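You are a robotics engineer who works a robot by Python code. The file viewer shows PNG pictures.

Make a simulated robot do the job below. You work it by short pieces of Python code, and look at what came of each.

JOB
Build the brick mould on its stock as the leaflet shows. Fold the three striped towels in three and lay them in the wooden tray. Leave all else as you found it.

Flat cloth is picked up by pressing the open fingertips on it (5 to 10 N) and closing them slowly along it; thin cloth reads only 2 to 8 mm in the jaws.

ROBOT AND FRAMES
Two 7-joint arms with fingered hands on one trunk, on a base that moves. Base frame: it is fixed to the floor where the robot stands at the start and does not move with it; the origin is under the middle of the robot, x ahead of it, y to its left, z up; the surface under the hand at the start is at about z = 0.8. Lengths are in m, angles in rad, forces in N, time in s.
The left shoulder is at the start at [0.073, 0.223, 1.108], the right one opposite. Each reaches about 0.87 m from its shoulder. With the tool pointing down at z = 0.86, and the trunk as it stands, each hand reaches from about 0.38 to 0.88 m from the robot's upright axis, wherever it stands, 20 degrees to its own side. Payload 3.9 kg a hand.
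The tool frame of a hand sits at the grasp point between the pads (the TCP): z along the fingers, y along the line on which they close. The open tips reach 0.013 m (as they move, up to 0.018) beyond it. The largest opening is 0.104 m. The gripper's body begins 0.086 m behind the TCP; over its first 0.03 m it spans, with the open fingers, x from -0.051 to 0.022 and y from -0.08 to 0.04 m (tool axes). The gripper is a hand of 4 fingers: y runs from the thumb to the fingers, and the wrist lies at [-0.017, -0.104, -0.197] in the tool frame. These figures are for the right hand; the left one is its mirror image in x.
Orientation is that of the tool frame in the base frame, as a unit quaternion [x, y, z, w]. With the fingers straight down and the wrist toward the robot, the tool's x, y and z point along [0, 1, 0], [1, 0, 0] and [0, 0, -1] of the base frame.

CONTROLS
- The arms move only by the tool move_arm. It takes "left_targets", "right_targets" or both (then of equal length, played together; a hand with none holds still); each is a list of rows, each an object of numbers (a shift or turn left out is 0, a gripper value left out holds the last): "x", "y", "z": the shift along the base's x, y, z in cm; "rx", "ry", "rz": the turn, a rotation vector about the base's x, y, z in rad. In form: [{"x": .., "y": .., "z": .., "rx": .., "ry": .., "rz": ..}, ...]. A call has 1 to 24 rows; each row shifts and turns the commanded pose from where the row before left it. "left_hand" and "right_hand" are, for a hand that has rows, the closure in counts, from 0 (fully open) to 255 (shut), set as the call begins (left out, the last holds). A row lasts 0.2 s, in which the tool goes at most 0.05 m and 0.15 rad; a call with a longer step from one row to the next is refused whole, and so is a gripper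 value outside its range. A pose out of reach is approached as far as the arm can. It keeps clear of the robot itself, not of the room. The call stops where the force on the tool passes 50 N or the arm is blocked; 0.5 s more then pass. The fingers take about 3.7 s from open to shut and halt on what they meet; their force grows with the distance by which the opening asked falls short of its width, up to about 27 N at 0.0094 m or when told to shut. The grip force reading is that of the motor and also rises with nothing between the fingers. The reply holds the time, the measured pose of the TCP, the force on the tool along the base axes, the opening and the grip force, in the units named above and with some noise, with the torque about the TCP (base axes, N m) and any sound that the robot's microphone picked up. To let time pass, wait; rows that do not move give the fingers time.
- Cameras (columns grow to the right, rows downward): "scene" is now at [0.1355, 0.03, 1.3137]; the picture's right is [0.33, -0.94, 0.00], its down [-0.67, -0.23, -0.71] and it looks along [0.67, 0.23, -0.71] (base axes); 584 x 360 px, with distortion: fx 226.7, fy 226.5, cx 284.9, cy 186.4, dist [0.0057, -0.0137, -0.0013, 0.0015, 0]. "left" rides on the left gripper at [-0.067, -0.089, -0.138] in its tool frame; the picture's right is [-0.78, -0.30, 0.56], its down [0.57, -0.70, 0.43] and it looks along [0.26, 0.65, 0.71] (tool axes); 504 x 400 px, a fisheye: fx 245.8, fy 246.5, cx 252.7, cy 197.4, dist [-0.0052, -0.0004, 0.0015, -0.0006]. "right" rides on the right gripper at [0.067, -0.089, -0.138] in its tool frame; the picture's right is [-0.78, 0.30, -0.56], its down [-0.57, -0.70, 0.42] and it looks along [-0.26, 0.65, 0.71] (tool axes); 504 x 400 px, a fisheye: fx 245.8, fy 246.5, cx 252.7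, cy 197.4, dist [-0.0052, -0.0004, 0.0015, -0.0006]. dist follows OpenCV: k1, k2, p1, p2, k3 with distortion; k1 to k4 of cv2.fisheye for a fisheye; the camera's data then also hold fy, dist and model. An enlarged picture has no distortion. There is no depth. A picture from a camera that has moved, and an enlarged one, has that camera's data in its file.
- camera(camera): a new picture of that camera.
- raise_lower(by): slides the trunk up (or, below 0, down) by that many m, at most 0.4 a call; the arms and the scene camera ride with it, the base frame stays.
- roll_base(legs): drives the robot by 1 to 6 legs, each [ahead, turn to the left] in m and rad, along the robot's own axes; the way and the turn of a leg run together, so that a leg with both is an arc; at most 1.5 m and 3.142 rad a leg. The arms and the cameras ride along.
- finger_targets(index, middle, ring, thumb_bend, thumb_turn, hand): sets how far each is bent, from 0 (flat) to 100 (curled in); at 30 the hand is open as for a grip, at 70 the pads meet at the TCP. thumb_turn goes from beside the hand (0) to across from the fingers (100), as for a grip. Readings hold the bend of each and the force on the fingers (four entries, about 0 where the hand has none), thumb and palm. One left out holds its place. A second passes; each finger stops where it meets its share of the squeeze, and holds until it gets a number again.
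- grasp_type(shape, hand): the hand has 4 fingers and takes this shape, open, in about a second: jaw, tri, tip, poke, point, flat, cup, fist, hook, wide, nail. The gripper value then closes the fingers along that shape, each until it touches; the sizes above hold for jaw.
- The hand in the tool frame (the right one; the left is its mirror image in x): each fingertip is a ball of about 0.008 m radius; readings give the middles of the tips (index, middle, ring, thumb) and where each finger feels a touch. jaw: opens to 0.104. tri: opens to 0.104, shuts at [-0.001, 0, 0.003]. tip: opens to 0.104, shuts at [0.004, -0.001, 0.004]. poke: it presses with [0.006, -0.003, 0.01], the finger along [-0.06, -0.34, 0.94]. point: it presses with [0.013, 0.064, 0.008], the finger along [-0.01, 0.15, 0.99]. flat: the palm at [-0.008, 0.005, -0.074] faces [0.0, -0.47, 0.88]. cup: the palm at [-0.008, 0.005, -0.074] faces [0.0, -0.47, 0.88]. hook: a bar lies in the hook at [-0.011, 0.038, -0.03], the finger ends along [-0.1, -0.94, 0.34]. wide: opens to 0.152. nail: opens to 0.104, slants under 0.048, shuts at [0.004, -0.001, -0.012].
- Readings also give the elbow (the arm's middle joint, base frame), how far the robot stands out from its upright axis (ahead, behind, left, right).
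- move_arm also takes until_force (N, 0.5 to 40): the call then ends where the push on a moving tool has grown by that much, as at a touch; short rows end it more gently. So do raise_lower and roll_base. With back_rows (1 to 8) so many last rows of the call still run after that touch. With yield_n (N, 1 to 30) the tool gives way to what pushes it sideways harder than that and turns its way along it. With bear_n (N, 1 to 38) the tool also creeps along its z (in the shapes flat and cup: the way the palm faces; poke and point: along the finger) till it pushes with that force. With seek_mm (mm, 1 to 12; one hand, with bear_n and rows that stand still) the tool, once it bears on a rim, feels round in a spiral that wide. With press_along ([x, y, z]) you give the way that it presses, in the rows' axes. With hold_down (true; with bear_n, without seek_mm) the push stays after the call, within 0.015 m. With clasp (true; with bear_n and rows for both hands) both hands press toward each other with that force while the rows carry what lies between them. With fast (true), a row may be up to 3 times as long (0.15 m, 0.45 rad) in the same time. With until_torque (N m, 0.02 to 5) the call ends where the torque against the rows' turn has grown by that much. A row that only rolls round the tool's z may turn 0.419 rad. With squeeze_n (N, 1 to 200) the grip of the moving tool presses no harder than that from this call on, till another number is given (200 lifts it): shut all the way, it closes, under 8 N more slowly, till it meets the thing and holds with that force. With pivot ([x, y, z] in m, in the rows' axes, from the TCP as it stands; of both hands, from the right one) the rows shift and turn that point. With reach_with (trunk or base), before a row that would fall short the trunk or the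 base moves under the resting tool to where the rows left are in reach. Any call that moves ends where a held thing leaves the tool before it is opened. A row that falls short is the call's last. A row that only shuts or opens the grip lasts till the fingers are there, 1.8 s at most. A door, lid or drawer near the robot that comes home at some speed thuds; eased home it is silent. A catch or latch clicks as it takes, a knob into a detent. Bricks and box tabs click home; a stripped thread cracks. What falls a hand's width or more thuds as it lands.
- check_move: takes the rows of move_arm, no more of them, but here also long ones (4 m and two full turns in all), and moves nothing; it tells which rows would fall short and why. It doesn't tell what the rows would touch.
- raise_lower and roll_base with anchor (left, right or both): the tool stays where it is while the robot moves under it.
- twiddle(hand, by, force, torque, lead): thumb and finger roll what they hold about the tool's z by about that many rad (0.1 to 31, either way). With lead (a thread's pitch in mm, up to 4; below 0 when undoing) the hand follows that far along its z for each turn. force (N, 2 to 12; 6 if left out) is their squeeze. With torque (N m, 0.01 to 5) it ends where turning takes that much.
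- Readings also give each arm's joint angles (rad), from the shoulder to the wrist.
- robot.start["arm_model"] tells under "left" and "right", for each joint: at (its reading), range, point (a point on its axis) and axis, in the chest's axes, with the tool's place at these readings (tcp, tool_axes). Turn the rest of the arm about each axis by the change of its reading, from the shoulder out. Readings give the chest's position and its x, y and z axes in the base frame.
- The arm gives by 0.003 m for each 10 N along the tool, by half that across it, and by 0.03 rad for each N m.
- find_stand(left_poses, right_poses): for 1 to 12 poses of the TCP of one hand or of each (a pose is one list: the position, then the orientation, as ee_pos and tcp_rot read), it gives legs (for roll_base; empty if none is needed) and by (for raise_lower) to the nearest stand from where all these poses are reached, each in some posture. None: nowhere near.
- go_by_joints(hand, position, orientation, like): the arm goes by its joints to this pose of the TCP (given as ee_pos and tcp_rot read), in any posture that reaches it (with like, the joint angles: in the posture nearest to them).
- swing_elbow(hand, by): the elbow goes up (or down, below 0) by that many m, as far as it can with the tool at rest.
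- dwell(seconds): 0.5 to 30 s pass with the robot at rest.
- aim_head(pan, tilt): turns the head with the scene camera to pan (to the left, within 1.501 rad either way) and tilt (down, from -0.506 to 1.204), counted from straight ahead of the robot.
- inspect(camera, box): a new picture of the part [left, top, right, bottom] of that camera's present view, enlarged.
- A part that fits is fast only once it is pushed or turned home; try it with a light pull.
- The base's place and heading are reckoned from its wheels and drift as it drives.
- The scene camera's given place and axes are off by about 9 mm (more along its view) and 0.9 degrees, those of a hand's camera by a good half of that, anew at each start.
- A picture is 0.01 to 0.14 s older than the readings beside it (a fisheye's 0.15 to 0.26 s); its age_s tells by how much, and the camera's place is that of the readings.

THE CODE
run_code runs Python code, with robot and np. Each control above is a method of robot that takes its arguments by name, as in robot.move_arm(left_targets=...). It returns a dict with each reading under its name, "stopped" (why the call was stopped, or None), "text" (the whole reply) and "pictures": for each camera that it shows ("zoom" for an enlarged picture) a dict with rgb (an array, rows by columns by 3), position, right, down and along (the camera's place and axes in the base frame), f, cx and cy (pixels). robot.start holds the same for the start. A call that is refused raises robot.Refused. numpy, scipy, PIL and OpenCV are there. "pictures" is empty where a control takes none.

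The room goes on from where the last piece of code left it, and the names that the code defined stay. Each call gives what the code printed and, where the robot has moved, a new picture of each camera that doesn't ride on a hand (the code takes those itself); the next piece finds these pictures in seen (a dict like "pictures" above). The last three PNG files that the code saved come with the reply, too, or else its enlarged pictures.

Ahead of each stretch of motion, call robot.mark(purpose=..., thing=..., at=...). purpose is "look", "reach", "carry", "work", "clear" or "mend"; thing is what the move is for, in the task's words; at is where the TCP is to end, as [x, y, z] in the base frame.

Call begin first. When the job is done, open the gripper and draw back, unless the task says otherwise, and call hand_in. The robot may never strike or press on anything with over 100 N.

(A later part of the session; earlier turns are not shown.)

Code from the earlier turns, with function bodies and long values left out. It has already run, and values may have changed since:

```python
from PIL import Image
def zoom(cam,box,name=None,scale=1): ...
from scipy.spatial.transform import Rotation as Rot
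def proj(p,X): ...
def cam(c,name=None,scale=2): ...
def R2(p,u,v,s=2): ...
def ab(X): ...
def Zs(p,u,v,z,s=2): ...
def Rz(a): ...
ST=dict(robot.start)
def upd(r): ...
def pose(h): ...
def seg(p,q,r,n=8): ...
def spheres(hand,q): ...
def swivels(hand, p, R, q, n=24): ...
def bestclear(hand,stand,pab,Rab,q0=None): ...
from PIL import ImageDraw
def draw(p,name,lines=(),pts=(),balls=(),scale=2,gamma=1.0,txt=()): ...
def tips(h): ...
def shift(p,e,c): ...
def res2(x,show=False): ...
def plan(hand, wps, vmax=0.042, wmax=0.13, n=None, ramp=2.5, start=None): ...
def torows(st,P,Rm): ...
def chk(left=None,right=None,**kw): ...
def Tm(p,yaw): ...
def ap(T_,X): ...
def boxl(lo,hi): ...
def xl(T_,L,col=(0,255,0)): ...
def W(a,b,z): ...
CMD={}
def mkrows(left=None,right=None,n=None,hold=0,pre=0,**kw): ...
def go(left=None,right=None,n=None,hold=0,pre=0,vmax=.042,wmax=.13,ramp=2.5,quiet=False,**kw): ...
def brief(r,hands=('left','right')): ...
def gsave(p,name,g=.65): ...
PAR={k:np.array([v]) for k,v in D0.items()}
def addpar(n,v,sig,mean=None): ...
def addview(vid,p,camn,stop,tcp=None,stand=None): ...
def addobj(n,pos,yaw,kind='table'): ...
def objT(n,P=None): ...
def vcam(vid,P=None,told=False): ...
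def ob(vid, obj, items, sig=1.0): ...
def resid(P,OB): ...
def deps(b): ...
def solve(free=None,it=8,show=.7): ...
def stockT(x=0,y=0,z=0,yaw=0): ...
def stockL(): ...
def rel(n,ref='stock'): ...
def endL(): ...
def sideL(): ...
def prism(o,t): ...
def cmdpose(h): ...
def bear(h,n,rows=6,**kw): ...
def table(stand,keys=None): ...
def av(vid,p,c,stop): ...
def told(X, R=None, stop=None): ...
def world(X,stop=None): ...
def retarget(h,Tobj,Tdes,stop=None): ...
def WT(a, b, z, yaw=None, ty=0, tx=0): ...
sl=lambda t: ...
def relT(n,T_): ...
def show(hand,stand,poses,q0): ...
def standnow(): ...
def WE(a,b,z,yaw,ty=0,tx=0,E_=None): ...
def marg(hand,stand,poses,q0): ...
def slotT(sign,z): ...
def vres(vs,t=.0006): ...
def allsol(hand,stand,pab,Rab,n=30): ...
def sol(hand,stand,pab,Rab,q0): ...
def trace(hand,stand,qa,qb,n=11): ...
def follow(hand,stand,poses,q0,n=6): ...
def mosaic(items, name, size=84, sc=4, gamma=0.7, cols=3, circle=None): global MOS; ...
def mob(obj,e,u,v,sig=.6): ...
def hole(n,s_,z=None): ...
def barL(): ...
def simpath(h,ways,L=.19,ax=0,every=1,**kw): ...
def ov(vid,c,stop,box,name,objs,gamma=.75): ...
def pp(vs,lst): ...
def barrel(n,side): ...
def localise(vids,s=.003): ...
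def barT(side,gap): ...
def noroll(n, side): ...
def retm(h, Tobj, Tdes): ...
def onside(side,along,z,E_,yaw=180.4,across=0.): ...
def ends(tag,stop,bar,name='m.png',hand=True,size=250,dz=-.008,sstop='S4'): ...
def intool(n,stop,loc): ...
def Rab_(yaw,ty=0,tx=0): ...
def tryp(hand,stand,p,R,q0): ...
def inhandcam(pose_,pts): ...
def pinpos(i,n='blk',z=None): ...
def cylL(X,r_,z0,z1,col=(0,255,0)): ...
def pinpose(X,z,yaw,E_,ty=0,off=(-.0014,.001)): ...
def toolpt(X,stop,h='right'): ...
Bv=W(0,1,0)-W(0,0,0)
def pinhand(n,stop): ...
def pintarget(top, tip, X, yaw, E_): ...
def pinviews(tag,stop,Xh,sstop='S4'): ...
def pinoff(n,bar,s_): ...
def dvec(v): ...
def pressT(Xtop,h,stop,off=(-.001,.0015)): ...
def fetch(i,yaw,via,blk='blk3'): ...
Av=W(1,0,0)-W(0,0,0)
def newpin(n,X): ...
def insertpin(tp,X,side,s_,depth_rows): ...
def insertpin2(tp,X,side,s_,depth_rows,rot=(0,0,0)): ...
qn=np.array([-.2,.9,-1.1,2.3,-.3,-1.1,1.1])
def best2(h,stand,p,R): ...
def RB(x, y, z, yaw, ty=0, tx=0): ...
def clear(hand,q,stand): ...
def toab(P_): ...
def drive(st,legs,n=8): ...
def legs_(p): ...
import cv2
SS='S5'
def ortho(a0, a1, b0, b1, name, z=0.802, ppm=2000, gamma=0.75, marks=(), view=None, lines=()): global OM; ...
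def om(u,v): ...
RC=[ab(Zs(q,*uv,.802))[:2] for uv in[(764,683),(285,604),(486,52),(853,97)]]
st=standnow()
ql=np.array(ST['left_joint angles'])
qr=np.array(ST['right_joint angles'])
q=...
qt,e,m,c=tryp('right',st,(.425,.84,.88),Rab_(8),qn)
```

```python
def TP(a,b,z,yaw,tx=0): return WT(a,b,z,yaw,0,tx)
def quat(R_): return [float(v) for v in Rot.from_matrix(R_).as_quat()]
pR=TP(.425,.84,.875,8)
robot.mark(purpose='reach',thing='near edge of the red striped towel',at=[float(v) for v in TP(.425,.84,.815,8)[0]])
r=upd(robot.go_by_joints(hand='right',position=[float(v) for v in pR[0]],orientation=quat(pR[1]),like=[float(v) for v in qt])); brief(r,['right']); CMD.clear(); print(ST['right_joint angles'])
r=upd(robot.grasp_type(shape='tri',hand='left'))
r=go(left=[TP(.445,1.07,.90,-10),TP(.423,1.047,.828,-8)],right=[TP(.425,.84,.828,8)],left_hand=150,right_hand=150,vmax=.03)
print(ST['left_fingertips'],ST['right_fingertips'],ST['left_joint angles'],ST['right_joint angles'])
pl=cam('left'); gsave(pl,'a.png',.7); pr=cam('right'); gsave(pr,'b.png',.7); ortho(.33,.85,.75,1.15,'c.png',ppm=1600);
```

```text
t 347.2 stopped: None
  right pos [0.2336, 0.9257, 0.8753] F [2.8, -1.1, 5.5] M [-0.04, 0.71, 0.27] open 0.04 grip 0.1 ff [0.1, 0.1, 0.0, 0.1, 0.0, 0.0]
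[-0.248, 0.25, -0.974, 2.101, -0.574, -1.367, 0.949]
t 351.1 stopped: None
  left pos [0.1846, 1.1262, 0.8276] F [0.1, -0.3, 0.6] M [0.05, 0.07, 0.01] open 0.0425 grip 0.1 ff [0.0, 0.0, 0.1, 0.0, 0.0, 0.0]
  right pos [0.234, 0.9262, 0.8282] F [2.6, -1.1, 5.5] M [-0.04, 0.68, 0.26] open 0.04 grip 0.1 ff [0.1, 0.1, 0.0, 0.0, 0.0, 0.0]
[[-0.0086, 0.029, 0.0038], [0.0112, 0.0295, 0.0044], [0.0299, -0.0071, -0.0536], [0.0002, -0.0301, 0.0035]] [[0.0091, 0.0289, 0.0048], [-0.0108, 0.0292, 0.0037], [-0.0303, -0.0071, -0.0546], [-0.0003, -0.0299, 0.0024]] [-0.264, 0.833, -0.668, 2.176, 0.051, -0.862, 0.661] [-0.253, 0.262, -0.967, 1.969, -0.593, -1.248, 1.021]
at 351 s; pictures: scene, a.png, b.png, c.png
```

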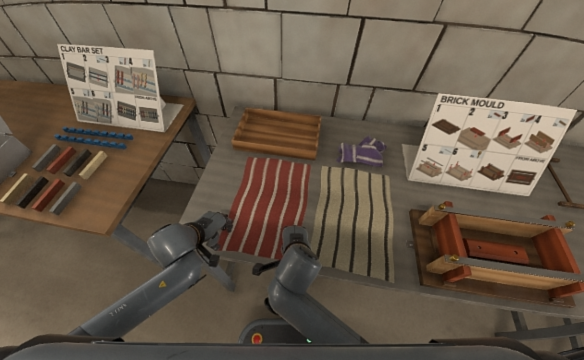

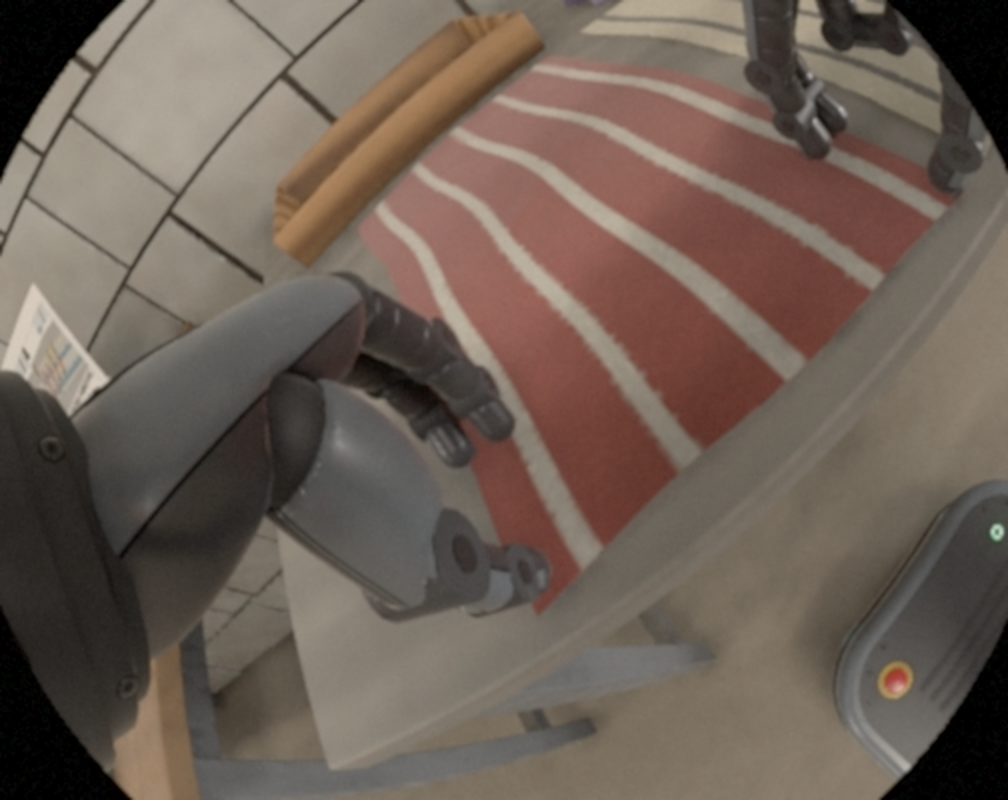

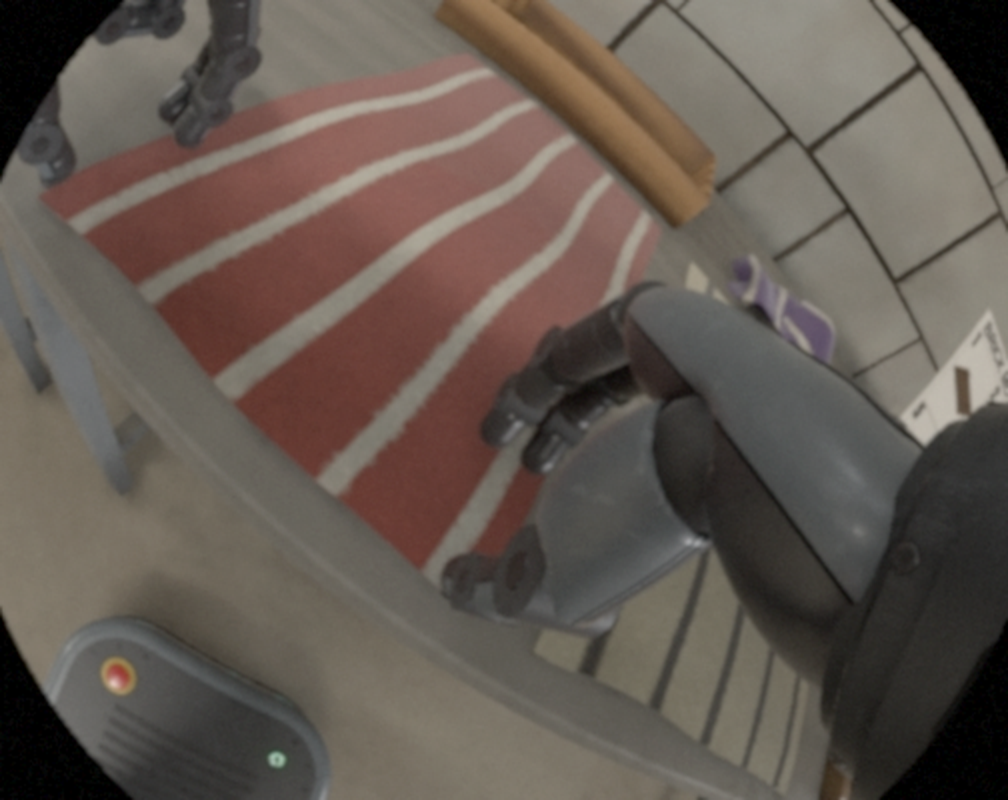

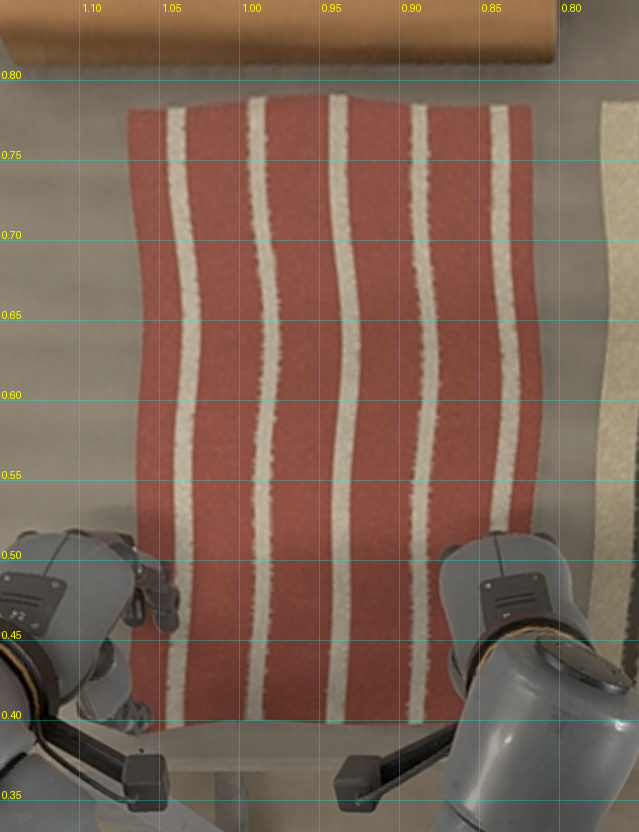

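```python
av('l50',pl,'left','L50'); av('r50',pr,'right','R50')
print('left cam corner',ab(Zs(vcam('l50'),537,614,.802)),'right cam hem',ab(Zs(vcam('r50'),420,570,.802)))
def still(n,hands=('left','right')): return {h+'_targets':[dict(x=0.)]*n for h in hands}
def zrows(dz,hands=('left','right')): return {h+'_targets':[dict(z=float(v)) for v in dz] for h in hands}
r=upd(robot.move_arm(**zrows([-.4,-.4,-.3,-.3,-.2,-.2]),until_force=2)); brief(r); CMD.clear()
r=upd(robot.move_arm(**still(4),bear_n=7)); brief(r)
print(ST['left_fingertips'],ST['right_fingertips'])
```

```text
left cam corner [0.3868 1.0645 0.802 ] right cam hem [0.397  0.8449 0.802 ]
t 352.7 stopped: stopped in row 5 (right hand): the force on the tool changed by as much as was asked; the commanded pose now lies on the row's line, as far along as the tool got
  left pos [0.1844, 1.1265, 0.8153] F [0.3, 0.0, -0.3] M [0.0, 0.02, 0.0] open 0.0425 grip 0.0 ff [0.1, 0.0, 0.0, 0.0, 0.1, 0.0]
  right pos [0.2338, 0.9256, 0.8163] F [0.0, -0.2, 0.7] M [0.02, -0.04, 0.0] open 0.04 grip 0.0 ff [0.0, 0.0, 0.1, 0.0, 0.0, 0.0]
t 354.0 stopped: None
  left pos [0.1846, 1.126, 0.8126] F [-0.3, 0.6, 7.9] M [-0.02, 0.18, -0.01] open 0.0429 grip 0.0 ff [0.0, 0.1, 0.0, 0.0, 0.0, 0.0]
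  right pos [0.2341, 0.9259, 0.8157] F [-0.1, -1.5, 8.1] M [0.12, -0.26, -0.01] open 0.0425 grip 0.0 ff [0.1, 0.0, 0.1, 0.0, 0.1, 0.2]
  > left_mean force: [-0.19, 0.55, 5.5]
  > right_mean force: [0.05, -0.91, 5.93]
[[-0.0086, 0.029, 0.0038], [0.0109, 0.028, 0.0042], [0.0299, -0.0071, -0.0536], [0.0003, -0.0306, 0.0038]] [[0.0093, 0.0281, 0.0041], [-0.0108, 0.0292, 0.0037], [-0.0303, -0.0071, -0.0546], [-0.0008, -0.0296, 0.0021]]
at 354 s; pictures: scene
```

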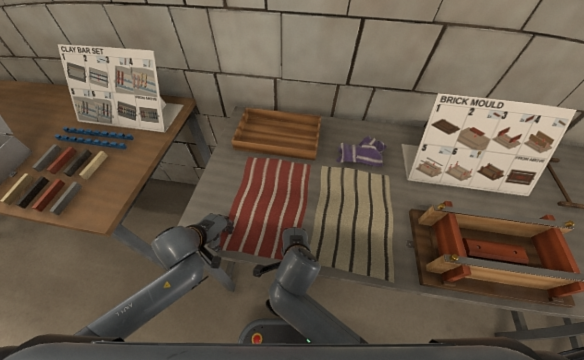

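```python
Bt=dvec(Bv); At=dvec(Av)
def rot_row(th): v=Bt*th; return dict(rx=float(v[0]),ry=float(v[1]))
def lever():
    for h in('left','right'):
        F=np.array(ST[h+'_force']); M=np.array(ST[h+'_moment']); print(h,'Fz',F[2],'lever a %.3f b %.3f'%(-(M@Bt)/F[2],(M@At)/F[2]))
lever()
r=upd(robot.move_arm(left_targets=[rot_row(.014),dict(x=0.)],right_targets=[rot_row(-.028),dict(x=0.)],bear_n=7)); lever()
r=upd(robot.move_arm(**still(9),bear_n=7,left_hand=255,right_hand=255,squeeze_n=20)); brief(r); print(ST['left_fingertips'],ST['right_fingertips'])
def hz(c,name,box=None):
    box=box or ([190,180,330,320] if c=='right' else [175,180,315,320]); p=zoom(c,box); gsave(p,name,.65); return p
hz('left','a.png'); hz('right','b.png'); ortho(.33,.85,.75,1.15,'c.png',ppm=1600);
```

```text
left Fz 7.9 lever a -0.023 b 0.003
right Fz 8.1 lever a 0.035 b 0.007
left Fz 5.6 lever a -0.010 b 0.002
right Fz 8.3 lever a -0.020 b 0.002
t 358.6 stopped: None
  left pos [0.1851, 1.1256, 0.8129] F [-0.7, -1.5, 7.3] M [-0.03, 0.07, 0.02] open 0.0 grip 20.2 ff [0.1, 0.0, 0.0, 0.0, 0.0, 0.0]
  right pos [0.2334, 0.9257, 0.8167] F [0.0, 0.1, 6.2] M [-0.02, 0.03, 0.01] open 0.0 grip 19.7 ff [0.0, 0.1, 0.1, 0.1, 0.1, 0.1]
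  > left_mean force: [-0.2, -1.54, 7.09]
  > right_mean force: [-0.17, 0.64, 6.87]
[[-0.0059, 0.0042, 0.0059], [0.011, 0.0005, 0.0031], [0.0302, -0.0042, -0.0648], [0.0015, -0.0099, 0.0037]] [[0.0068, 0.0029, 0.0039], [-0.011, 0.0017, 0.0043], [-0.0294, -0.004, -0.0635], [0.0001, -0.0112, 0.0039]]
at 360 s; pictures: scene, a.png, b.png, c.png
```

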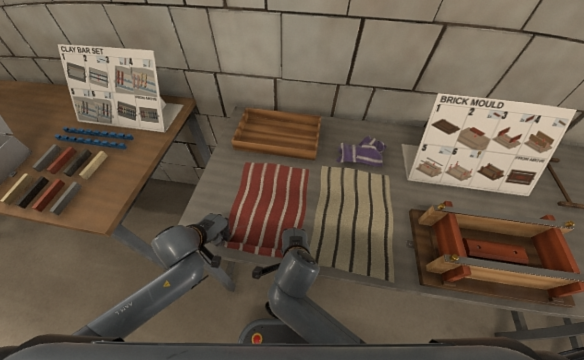

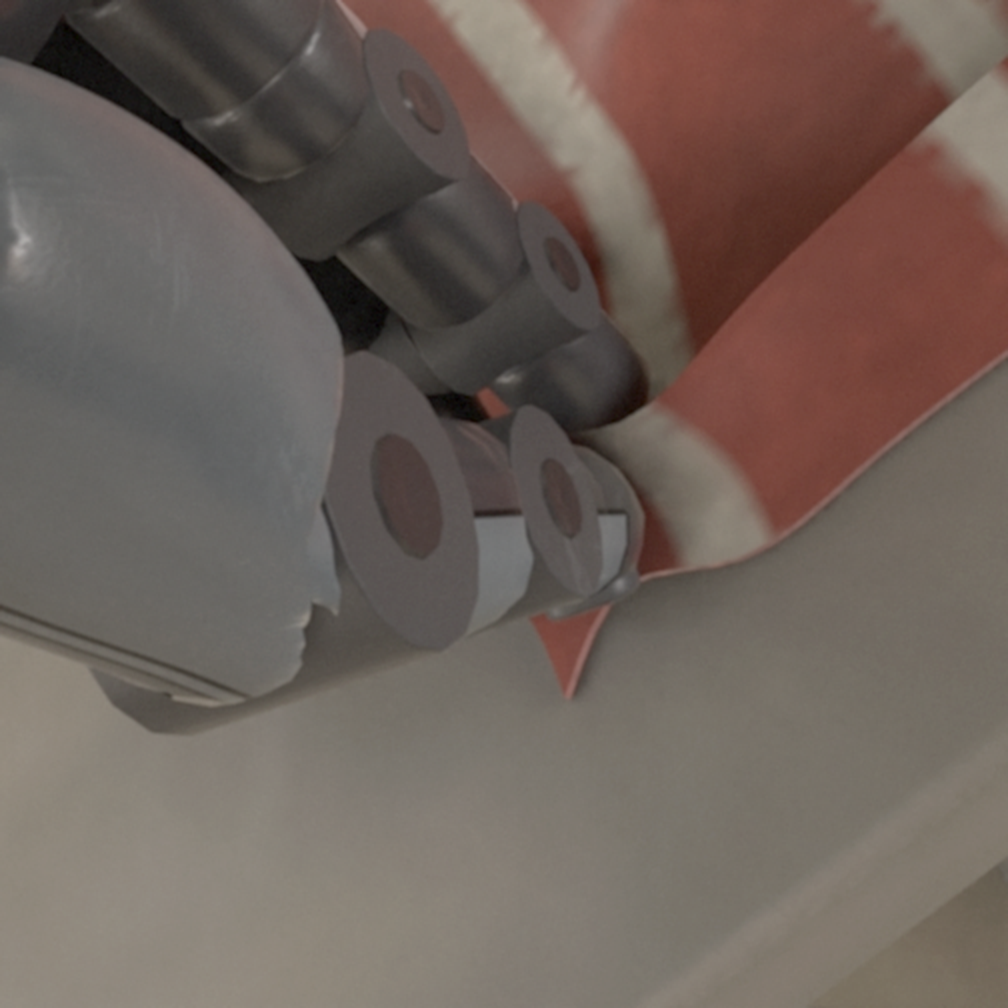

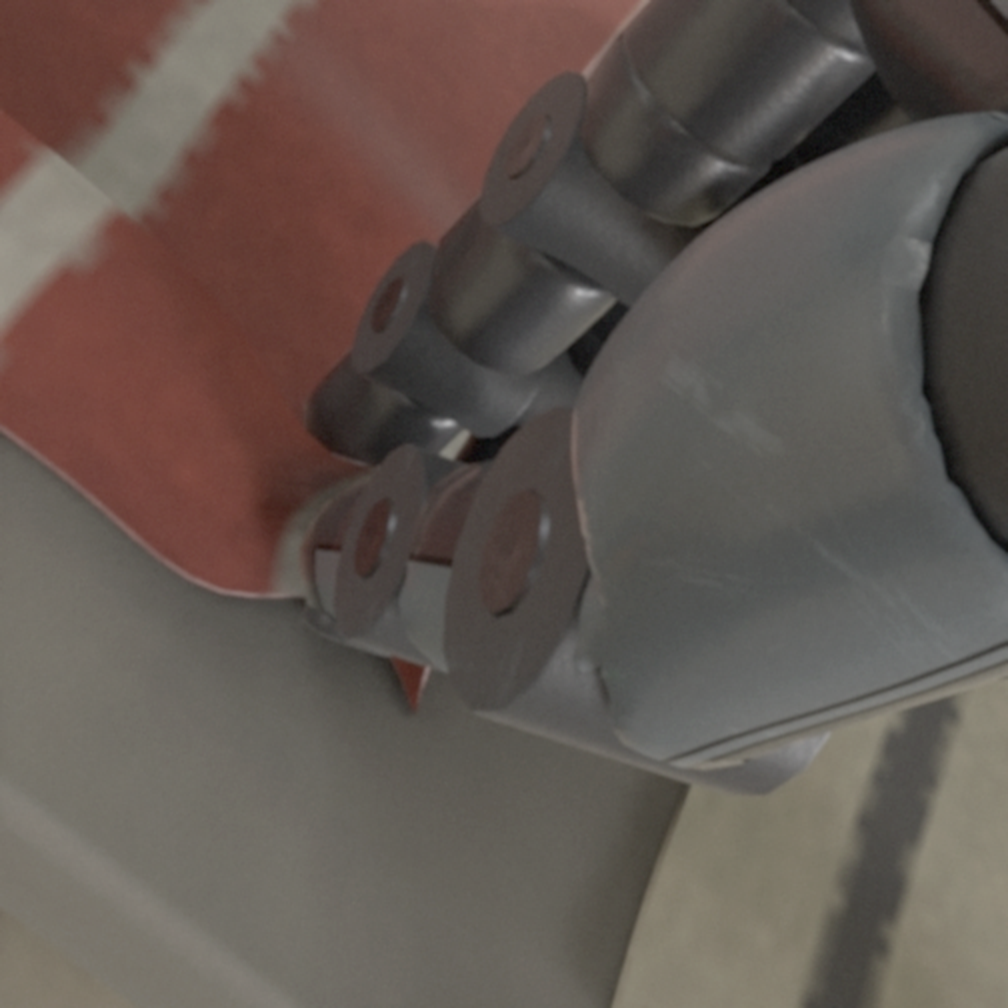

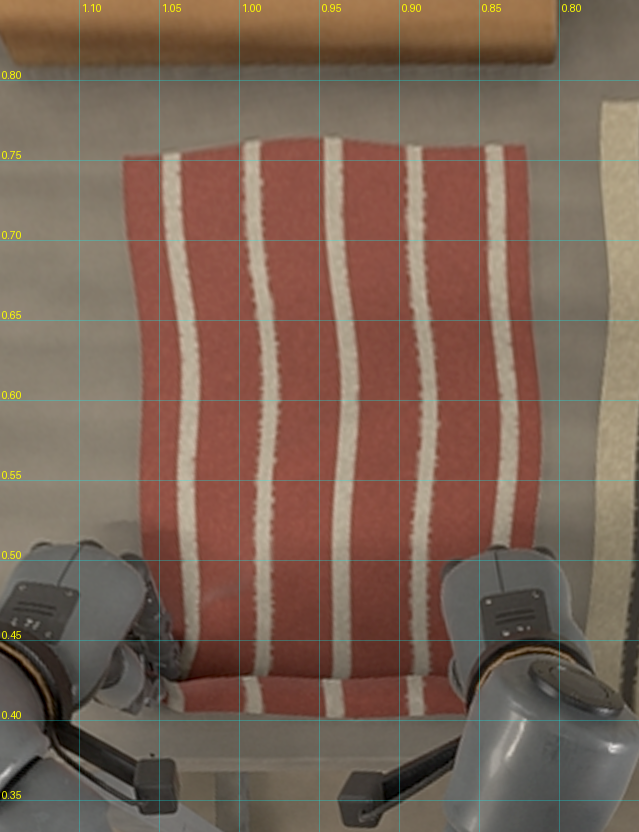

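```python
def pressed(hands=('left','right'),k=.00055):
    for h in hands:
        x,R_=pose(h); CMD[h]=(x-[0,0,k*max(0,ST[h+'_force'][2])],R_); CMD[h+'_touch']=True
def free():
    for h in('left','right'): CMD.pop(h+'_touch',None)
def both(path,bl,br,yaw=8,tx=0):
    return dict(left=[TP(a_,bl,z_,-yaw,tx) for a_,z_ in path],right=[TP(a_,br,z_,yaw,tx) for a_,z_ in path])
robot.mark(purpose='work',thing='fold the near third of the red striped towel over',at=[float(v) for v in TP(.578,.84,.83,8)[0]])
pressed(); r=go(**both([(.432,.85),(.465,.885),(.505,.893)],1.047,.84),vmax=.022); free()
pl=cam('left'); gsave(pl,'a.png',.7); pr=cam('right'); gsave(pr,'b.png',.7); ov('v','scene','S5',[205,150,325,265],'c.png',[])
```

```text
t 362.0 stopped: None
  left pos [0.2632, 1.147, 0.8944] F [0.4, -0.6, -0.2] M [0.0, 0.01, 0.01] open 0.0 grip 19.4 ff [0.0, 0.0, 0.0, 0.0, 0.0, 0.1]
  right pos [0.3121, 0.9443, 0.8931] F [-0.3, 0.3, -0.1] M [0.03, -0.03, 0.0] open 0.0 grip 20.1 ff [0.0, 0.0, 0.0, 0.0, 0.0, 0.0]
at 363 s; pictures: scene, a.png, b.png, c.png
```

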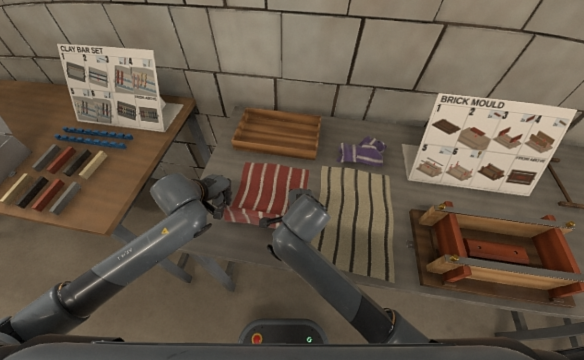

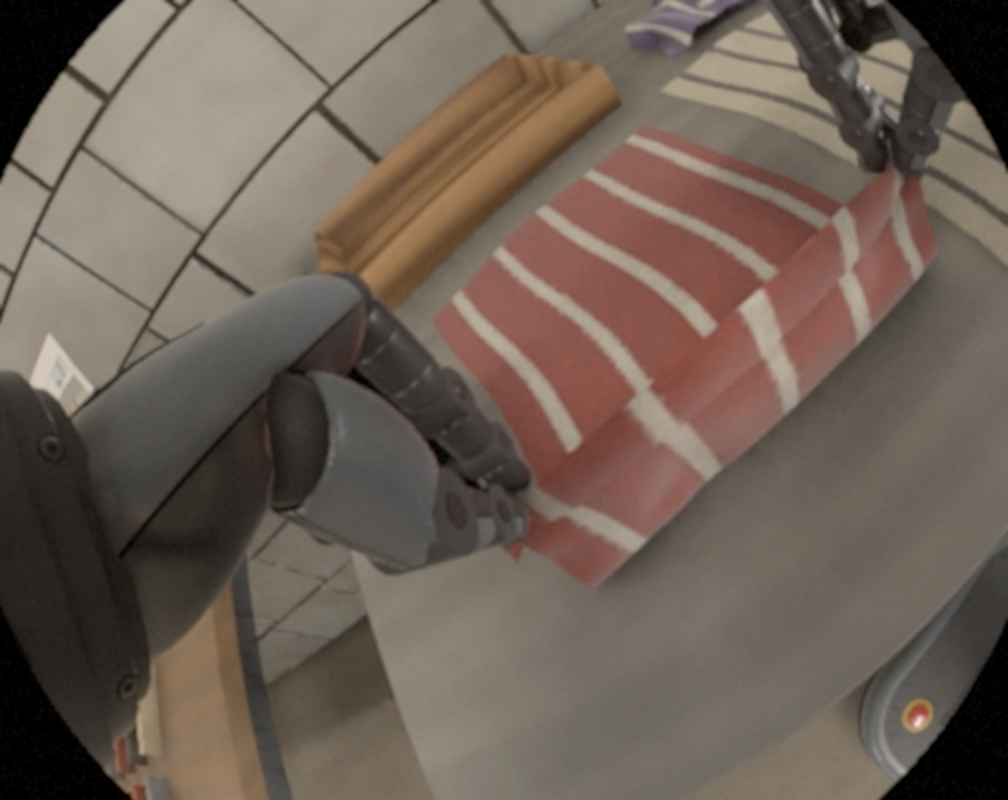

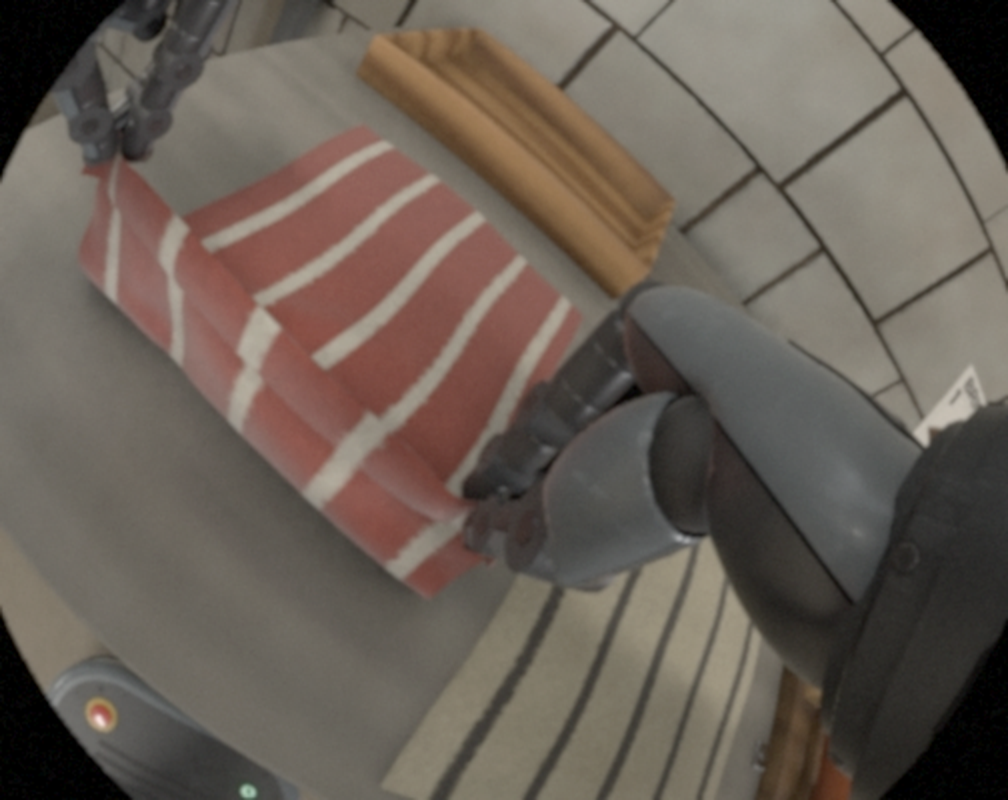

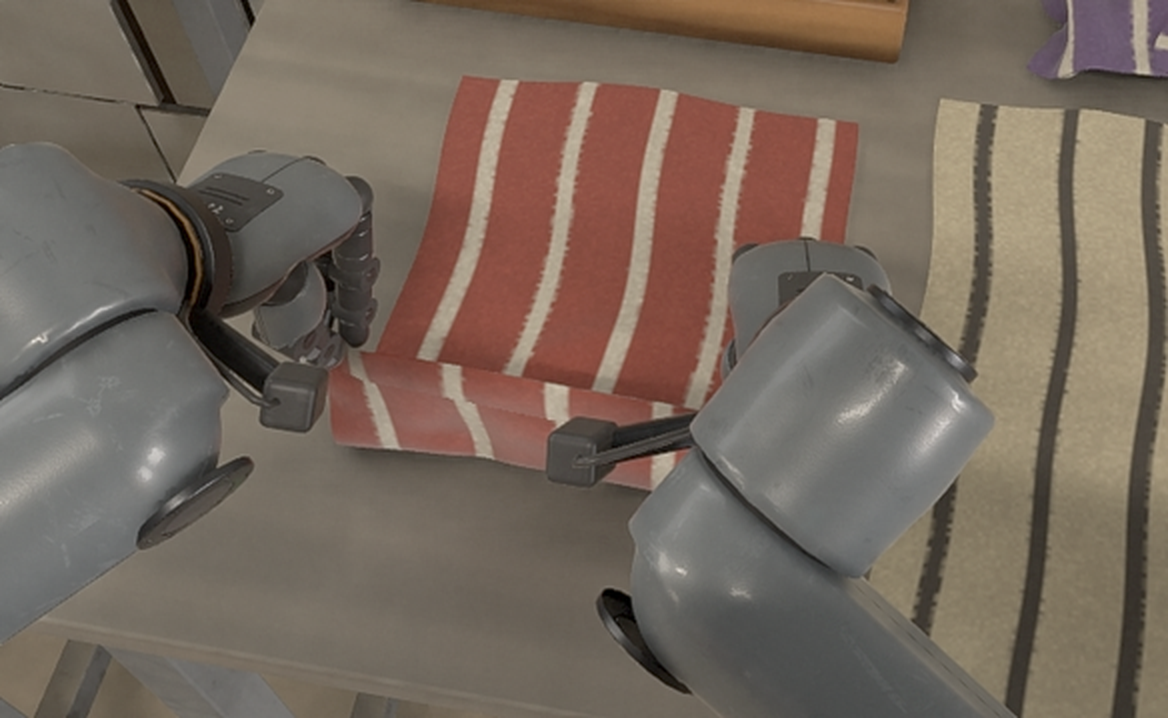

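```python
r=go(**both([(.55,.872),(.578,.832)],1.047,.84),vmax=.022)
r=upd(robot.move_arm(**still(1),left_hand=150,right_hand=150)); brief(r)
pl=cam('left'); gsave(pl,'a.png',.7); pr=cam('right'); gsave(pr,'b.png',.7); ov('v','scene','S5',[205,150,325,265],'c.png',[])
```

```text
t 367.1 stopped: None
  left pos [0.3352, 1.1636, 0.8325] F [0.2, -1.0, -0.2] M [0.0, -0.03, 0.02] open 0.0 grip 20.0 ff [0.1, 0.1, 0.0, 0.0, 0.0, 0.0]
  right pos [0.383, 0.9606, 0.8311] F [-0.5, 0.8, 0.3] M [0.03, -0.02, -0.01] open 0.0 grip 19.8 ff [0.0, 0.1, 0.1, 0.0, 0.0, 0.0]
t 368.3 stopped: None
  left pos [0.3349, 1.1641, 0.8326] F [-0.1, -0.1, -0.2] M [0.01, -0.03, 0.01] open 0.0425 grip 0.0 ff [0.0, 0.1, 0.0, 0.0, 0.0, 0.0]
  right pos [0.383, 0.9609, 0.8313] F [0.0, 0.0, 0.2] M [-0.01, 0.01, -0.01] open 0.0437 grip 0.1 ff [0.0, 0.0, 0.0, 0.1, 0.1, 0.1]
  > left_mean force: [0.06, -0.28, -0.16]
  > right_mean force: [-0.06, 0.17, 0.15]
at 368 s; pictures: scene, a.png, b.png, c.png
```

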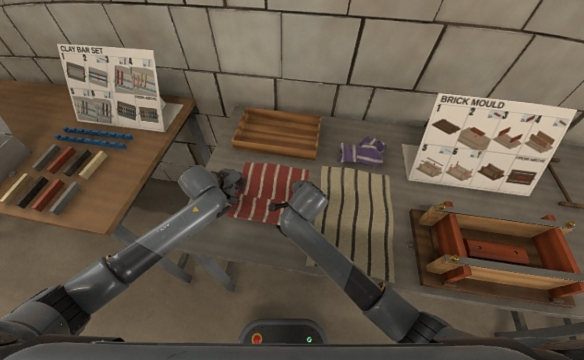

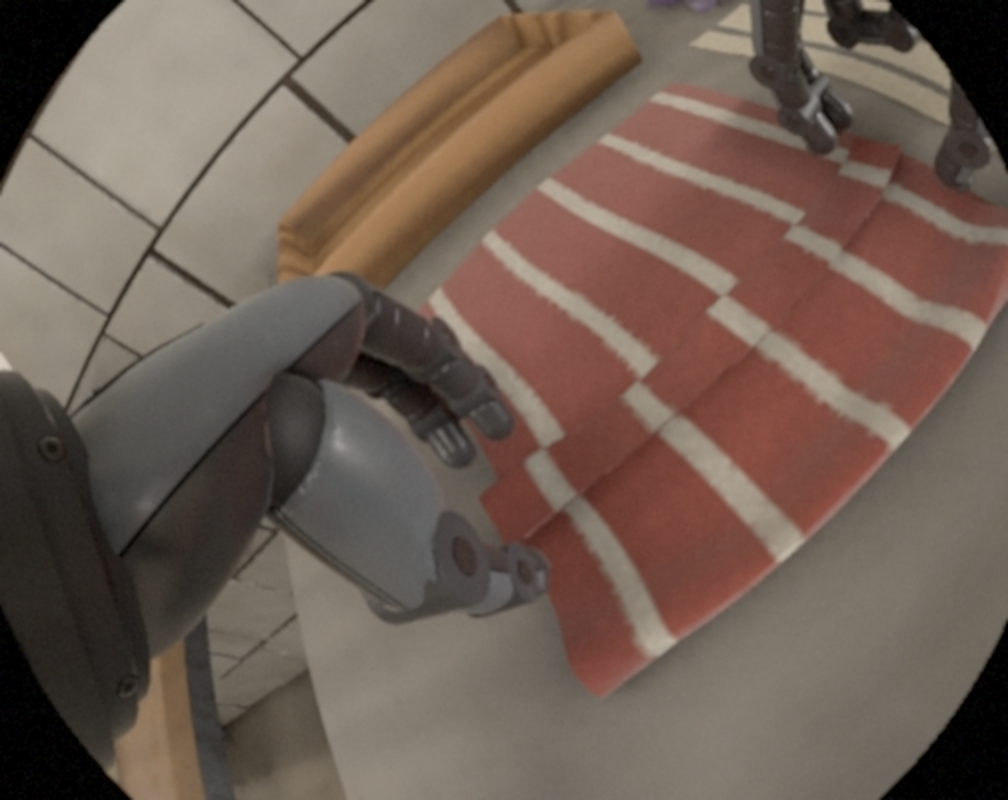

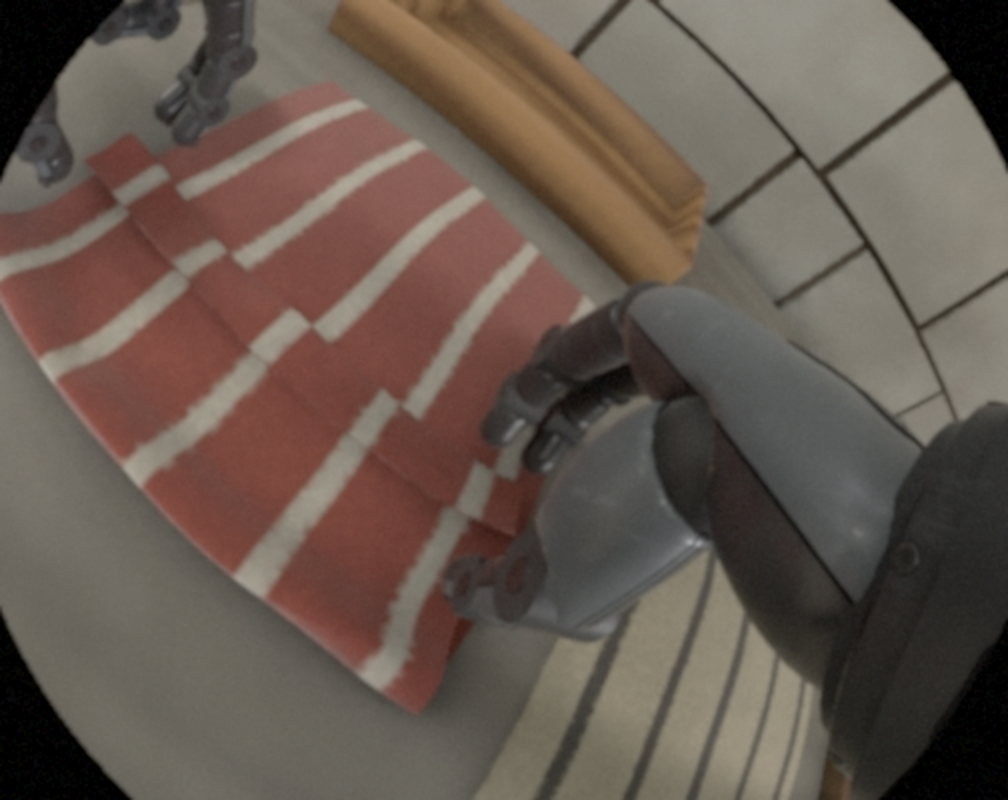

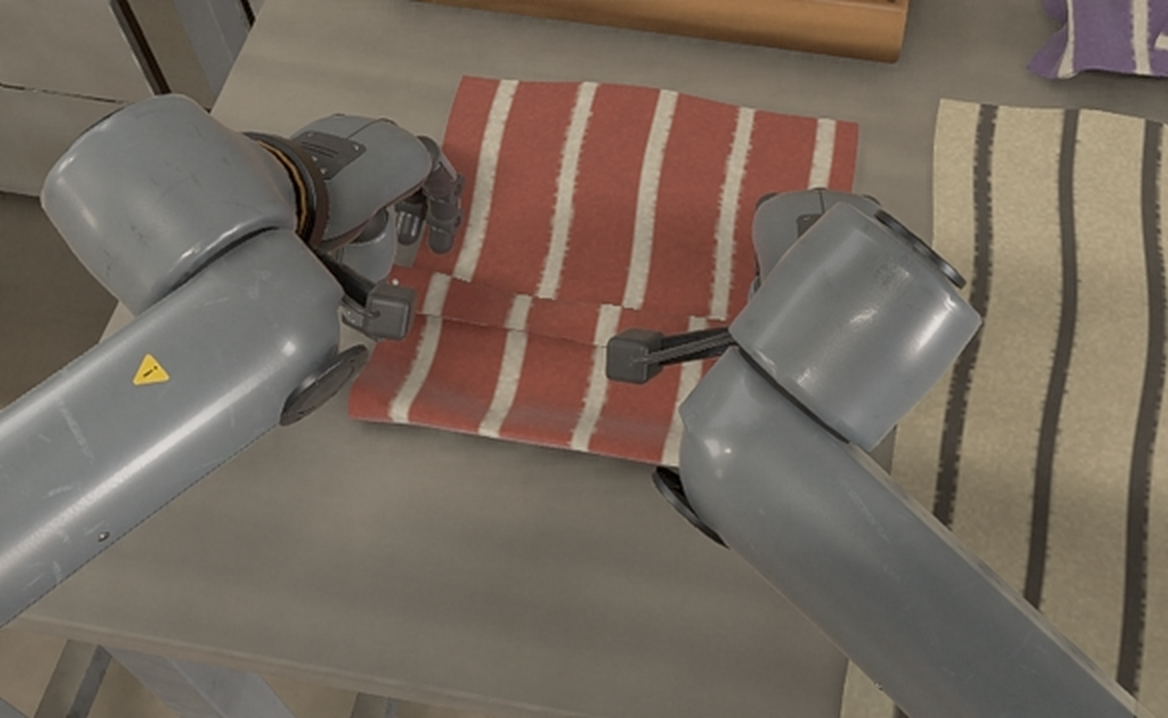

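```python
p1=zoom('right',[0,55,110,165]); gsave(p1,'a.png',.65); av('r51z',p1,'right','R50'); p2=zoom('left',[220,205,330,355]); gsave(p2,'b.png',.65); av('l51z',p2,'left','L50')
av('r51',pr,'right','R50'); av('l51',pl,'left','L50')
ortho(.44,.80,.78,1.12,'c.png',view='r51',z=.806,ppm=2000);
```

```text
at 368 s; pictures: a.png, b.png, c.png
```

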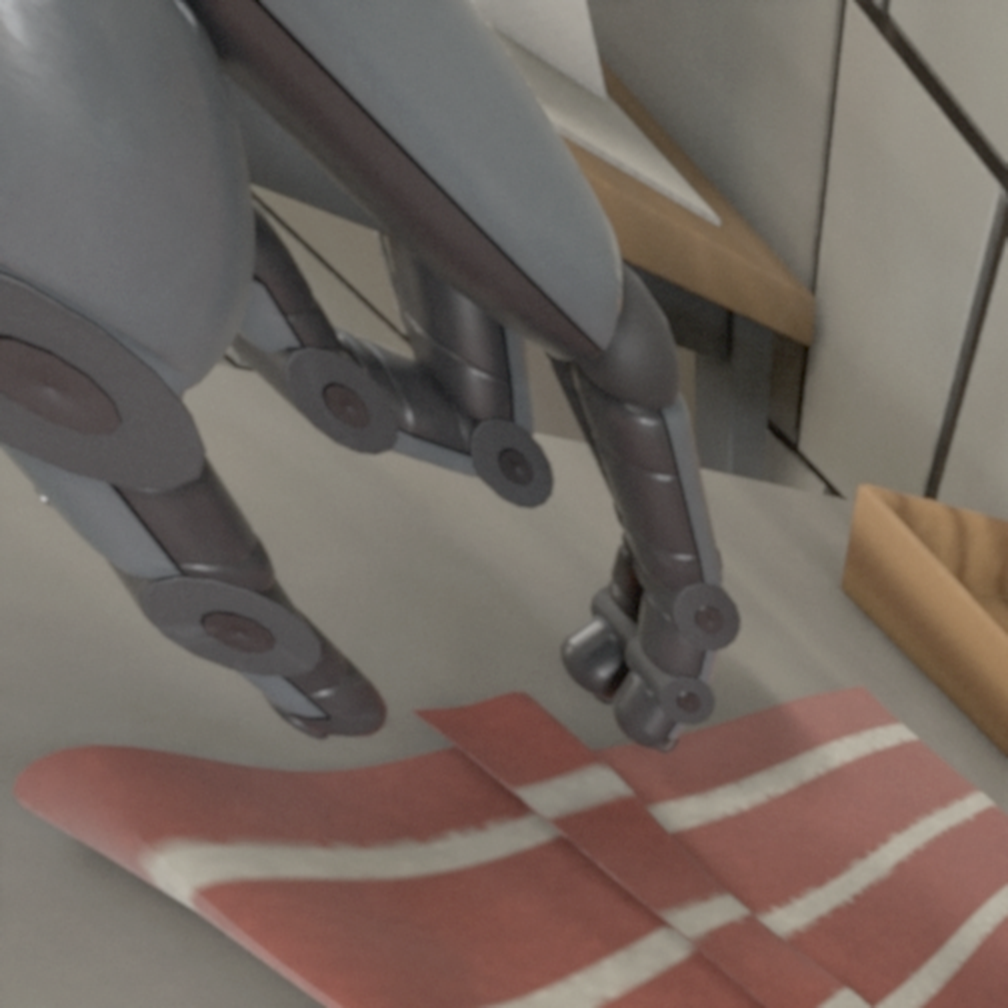

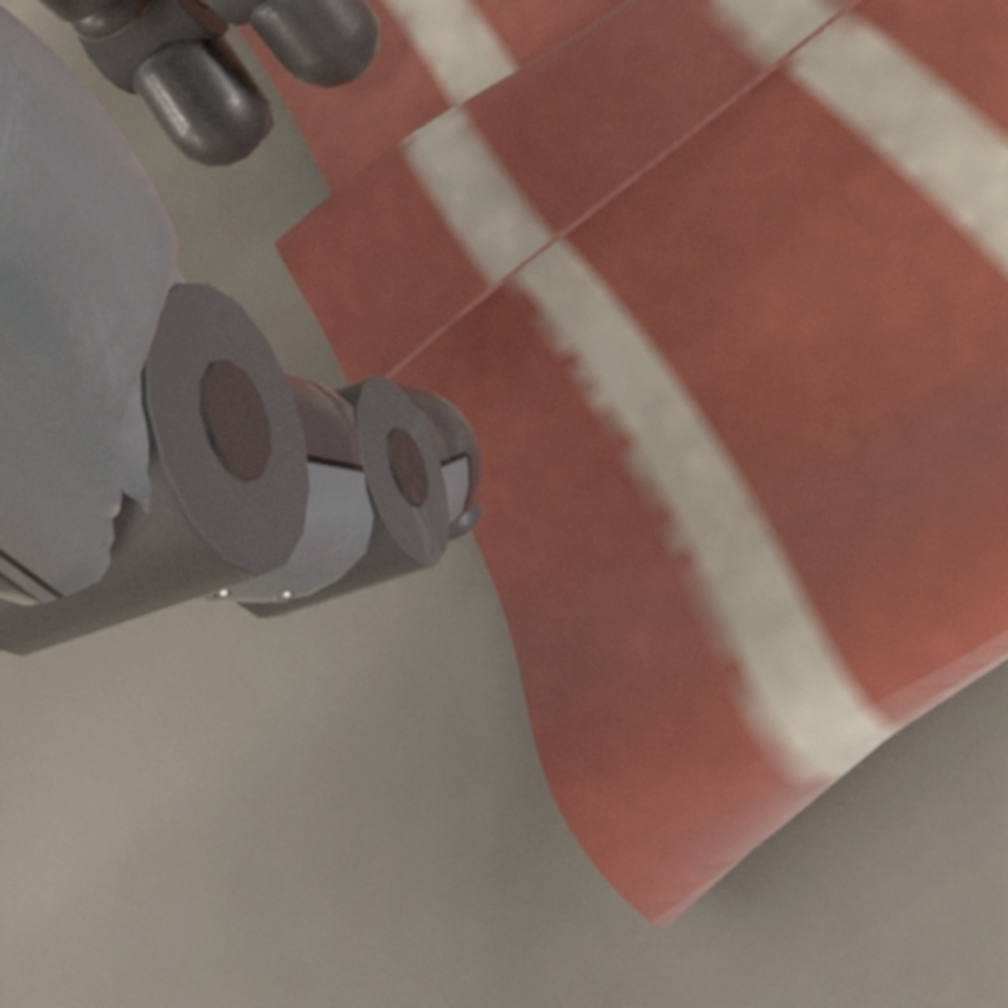

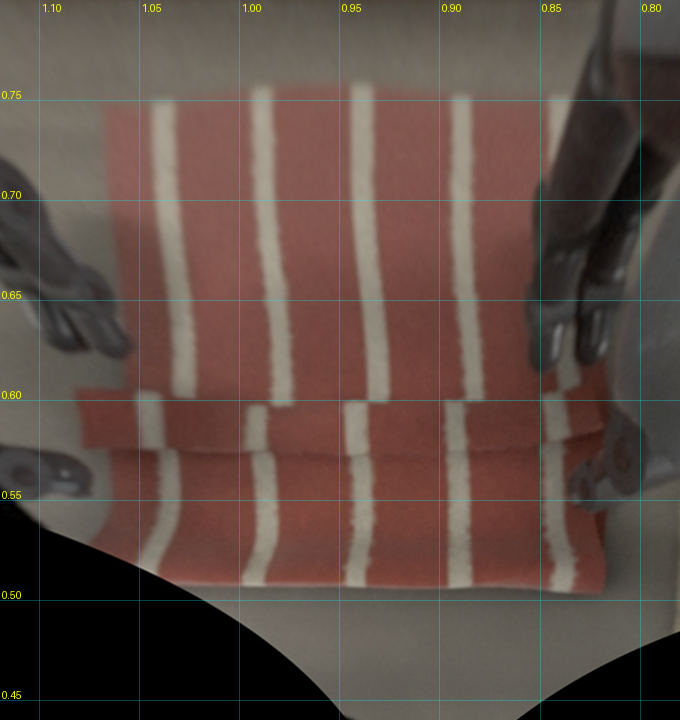

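```python
def onb(q,u,v,b_):
    o,d=R2(q,u,v); t=(b_-ab(o)[1])/(d@Bv); return ab(o+t*d)
q=vcam('r51z'); print('left edge profile (at b=1.066)')
for uv in[(17,790),(40,758),(80,745),(200,757),(300,771),(450,750),(416,711),(525,692),(600,748),(860,688)]: print(uv,onb(q,*uv,1.066).round(3))
print('stripe profile'); 
for uv in[(190,897),(150,865),(170,845),(350,848),(535,815),(515,789),(605,762),(652,808)]: print(uv,onb(q,*uv,1.047).round(3))
qa,qb=vcam('r51'),vcam('l51'); qs_=vcam('v')
def tri2(*obs):
    A_=np.zeros((3,3)); b_=np.zeros(3)
    for q,u,v in obs:
        o,d=R2(q,u,v); d=d/np.linalg.norm(d); M=np.eye(3)-np.outer(d,d); A_+=M; b_+=M@o
    X=np.linalg.solve(A_,b_); err=[np.linalg.norm(np.cross(X-R2(q,u,v)[0],R2(q,u,v)[1]/np.linalg.norm(R2(q,u,v)[1]))) for q,u,v in obs]; return ab(X).round(4),round(max(err),4)
print('middle stripe at fold',tri2((qa,137,478),(qb,900,440)),'hem',tri2((qa,259,355),(qb,760,340)),'apex',tri2((qa,300,316),(qb,716,305)))
```

```text
left edge profile (at b=1.066)
(17, 790) [0.507 1.066 0.81 ]
(40, 758) [0.513 1.066 0.816]
(80, 745) [0.518 1.066 0.817]
(200, 757) [0.531 1.066 0.812]
(300, 771) [0.544 1.066 0.805]
(450, 750) [0.574 1.066 0.805]
(416, 711) [0.57  1.066 0.817]
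(525, 692) [0.596 1.066 0.82 ]
(600, 748) [0.614 1.066 0.798]
(860, 688) [0.744 1.066 0.806]
stripe profile
(190, 897) [0.51  1.047 0.797]
(150, 865) [0.51  1.047 0.808]
(170, 845) [0.514 1.047 0.811]
(350, 848) [0.537 1.047 0.801]
(535, 815) [0.579 1.047 0.798]
(515, 789) [0.575 1.047 0.808]
(605, 762) [0.601 1.047 0.811]
(652, 808) [0.616 1.047 0.789]
middle stripe at fold (array([0.5052, 0.9365, 0.818 ]), np.float64(0.0015)) hem (array([0.57  , 0.9401, 0.8085]), np.float64(0.0016)) apex (array([0.5941, 0.9409, 0.81  ]), np.float64(0.0015))
at 368 s; pictures: none, as the robot has not moved
```

```python
ZL,ZR=-.0015,.001   # told height offsets of the two hands at a fingertip touch
TXL,TXR=.8,-1.15    # tilts at which thumb and fingers touch alike
def both(path,bl,br,yaw=8,tx=0):
    g=lambda p_,i,d:(p_[i] if len(p_)>i else d)
    return dict(left=[TP(p_[0],bl,p_[1]+ZL,-yaw,g(p_,2,tx)+TXL) for p_ in path],right=[TP(p_[0],br,p_[1]+ZR,yaw,g(p_,2,tx)+TXR) for p_ in path])
robot.mark(purpose='reach',thing='first fold of the red striped towel',at=[float(v) for v in TP(.515,.843,.8175,8)[0]])
r=go(**both([(.565,.846,0),(.522,.844,-3),(.515,.8165,-3.5)],1.042,.843),vmax=.018,hold=1)
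r=upd(robot.move_arm(**still(1),left_hand=255,right_hand=255,squeeze_n=20)); brief(r); print(ST['left_fingertips'],ST['right_fingertips'])
p1=zoom('right',[0,55,110,165]); gsave(p1,'a.png',.65); hz('left','b.png'); ortho(.42,.82,.75,1.15,'c.png',ppm=1800);
```

```text
t 370.6 stopped: None
  left pos [0.2746, 1.1443, 0.8154] F [0.1, -0.1, 0.0] M [0.02, 0.02, 0.01] open 0.0425 grip 0.0 ff [0.1, 0.1, 0.1, 0.1, 0.1, 0.0]
  right pos [0.3209, 0.9489, 0.8176] F [-0.5, -0.5, 2.0] M [0.03, 0.08, 0.02] open 0.044 grip 0.0 ff [0.1, 0.1, 0.0, 0.0, 2.0, 0.0]
  > right_touch: [-, -, -, [0.0042, -0.0341, 0.0131]]
t 373.3 stopped: None
  left pos [0.2744, 1.1438, 0.8158] F [0.1, -1.1, 1.1] M [0.0, 0.01, 0.01] open 0.0 grip 19.9 ff [0.0, 0.0, 0.0, 0.1, 0.0, 0.0]
  right pos [0.3209, 0.9491, 0.8177] F [-0.6, 0.7, 2.0] M [0.02, 0.03, 0.02] open 0.0 grip 20.2 ff [0.0, 0.0, 0.0, 0.1, 0.1, 0.0]
  > left_mean force: [0.18, -0.47, 0.42]
  > right_mean force: [-0.41, -0.16, 1.87]
[[-0.0068, 0.0048, 0.0047], [0.011, -0.0002, 0.004], [0.0294, -0.0069, -0.0589], [0.0006, -0.0079, 0.004]] [[0.0069, 0.0034, 0.004], [-0.0115, 0.0025, 0.004], [-0.0298, -0.0071, -0.0598], [-0.0003, -0.0098, 0.0044]]
at 373 s; pictures: scene, a.png, b.png, c.png
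```

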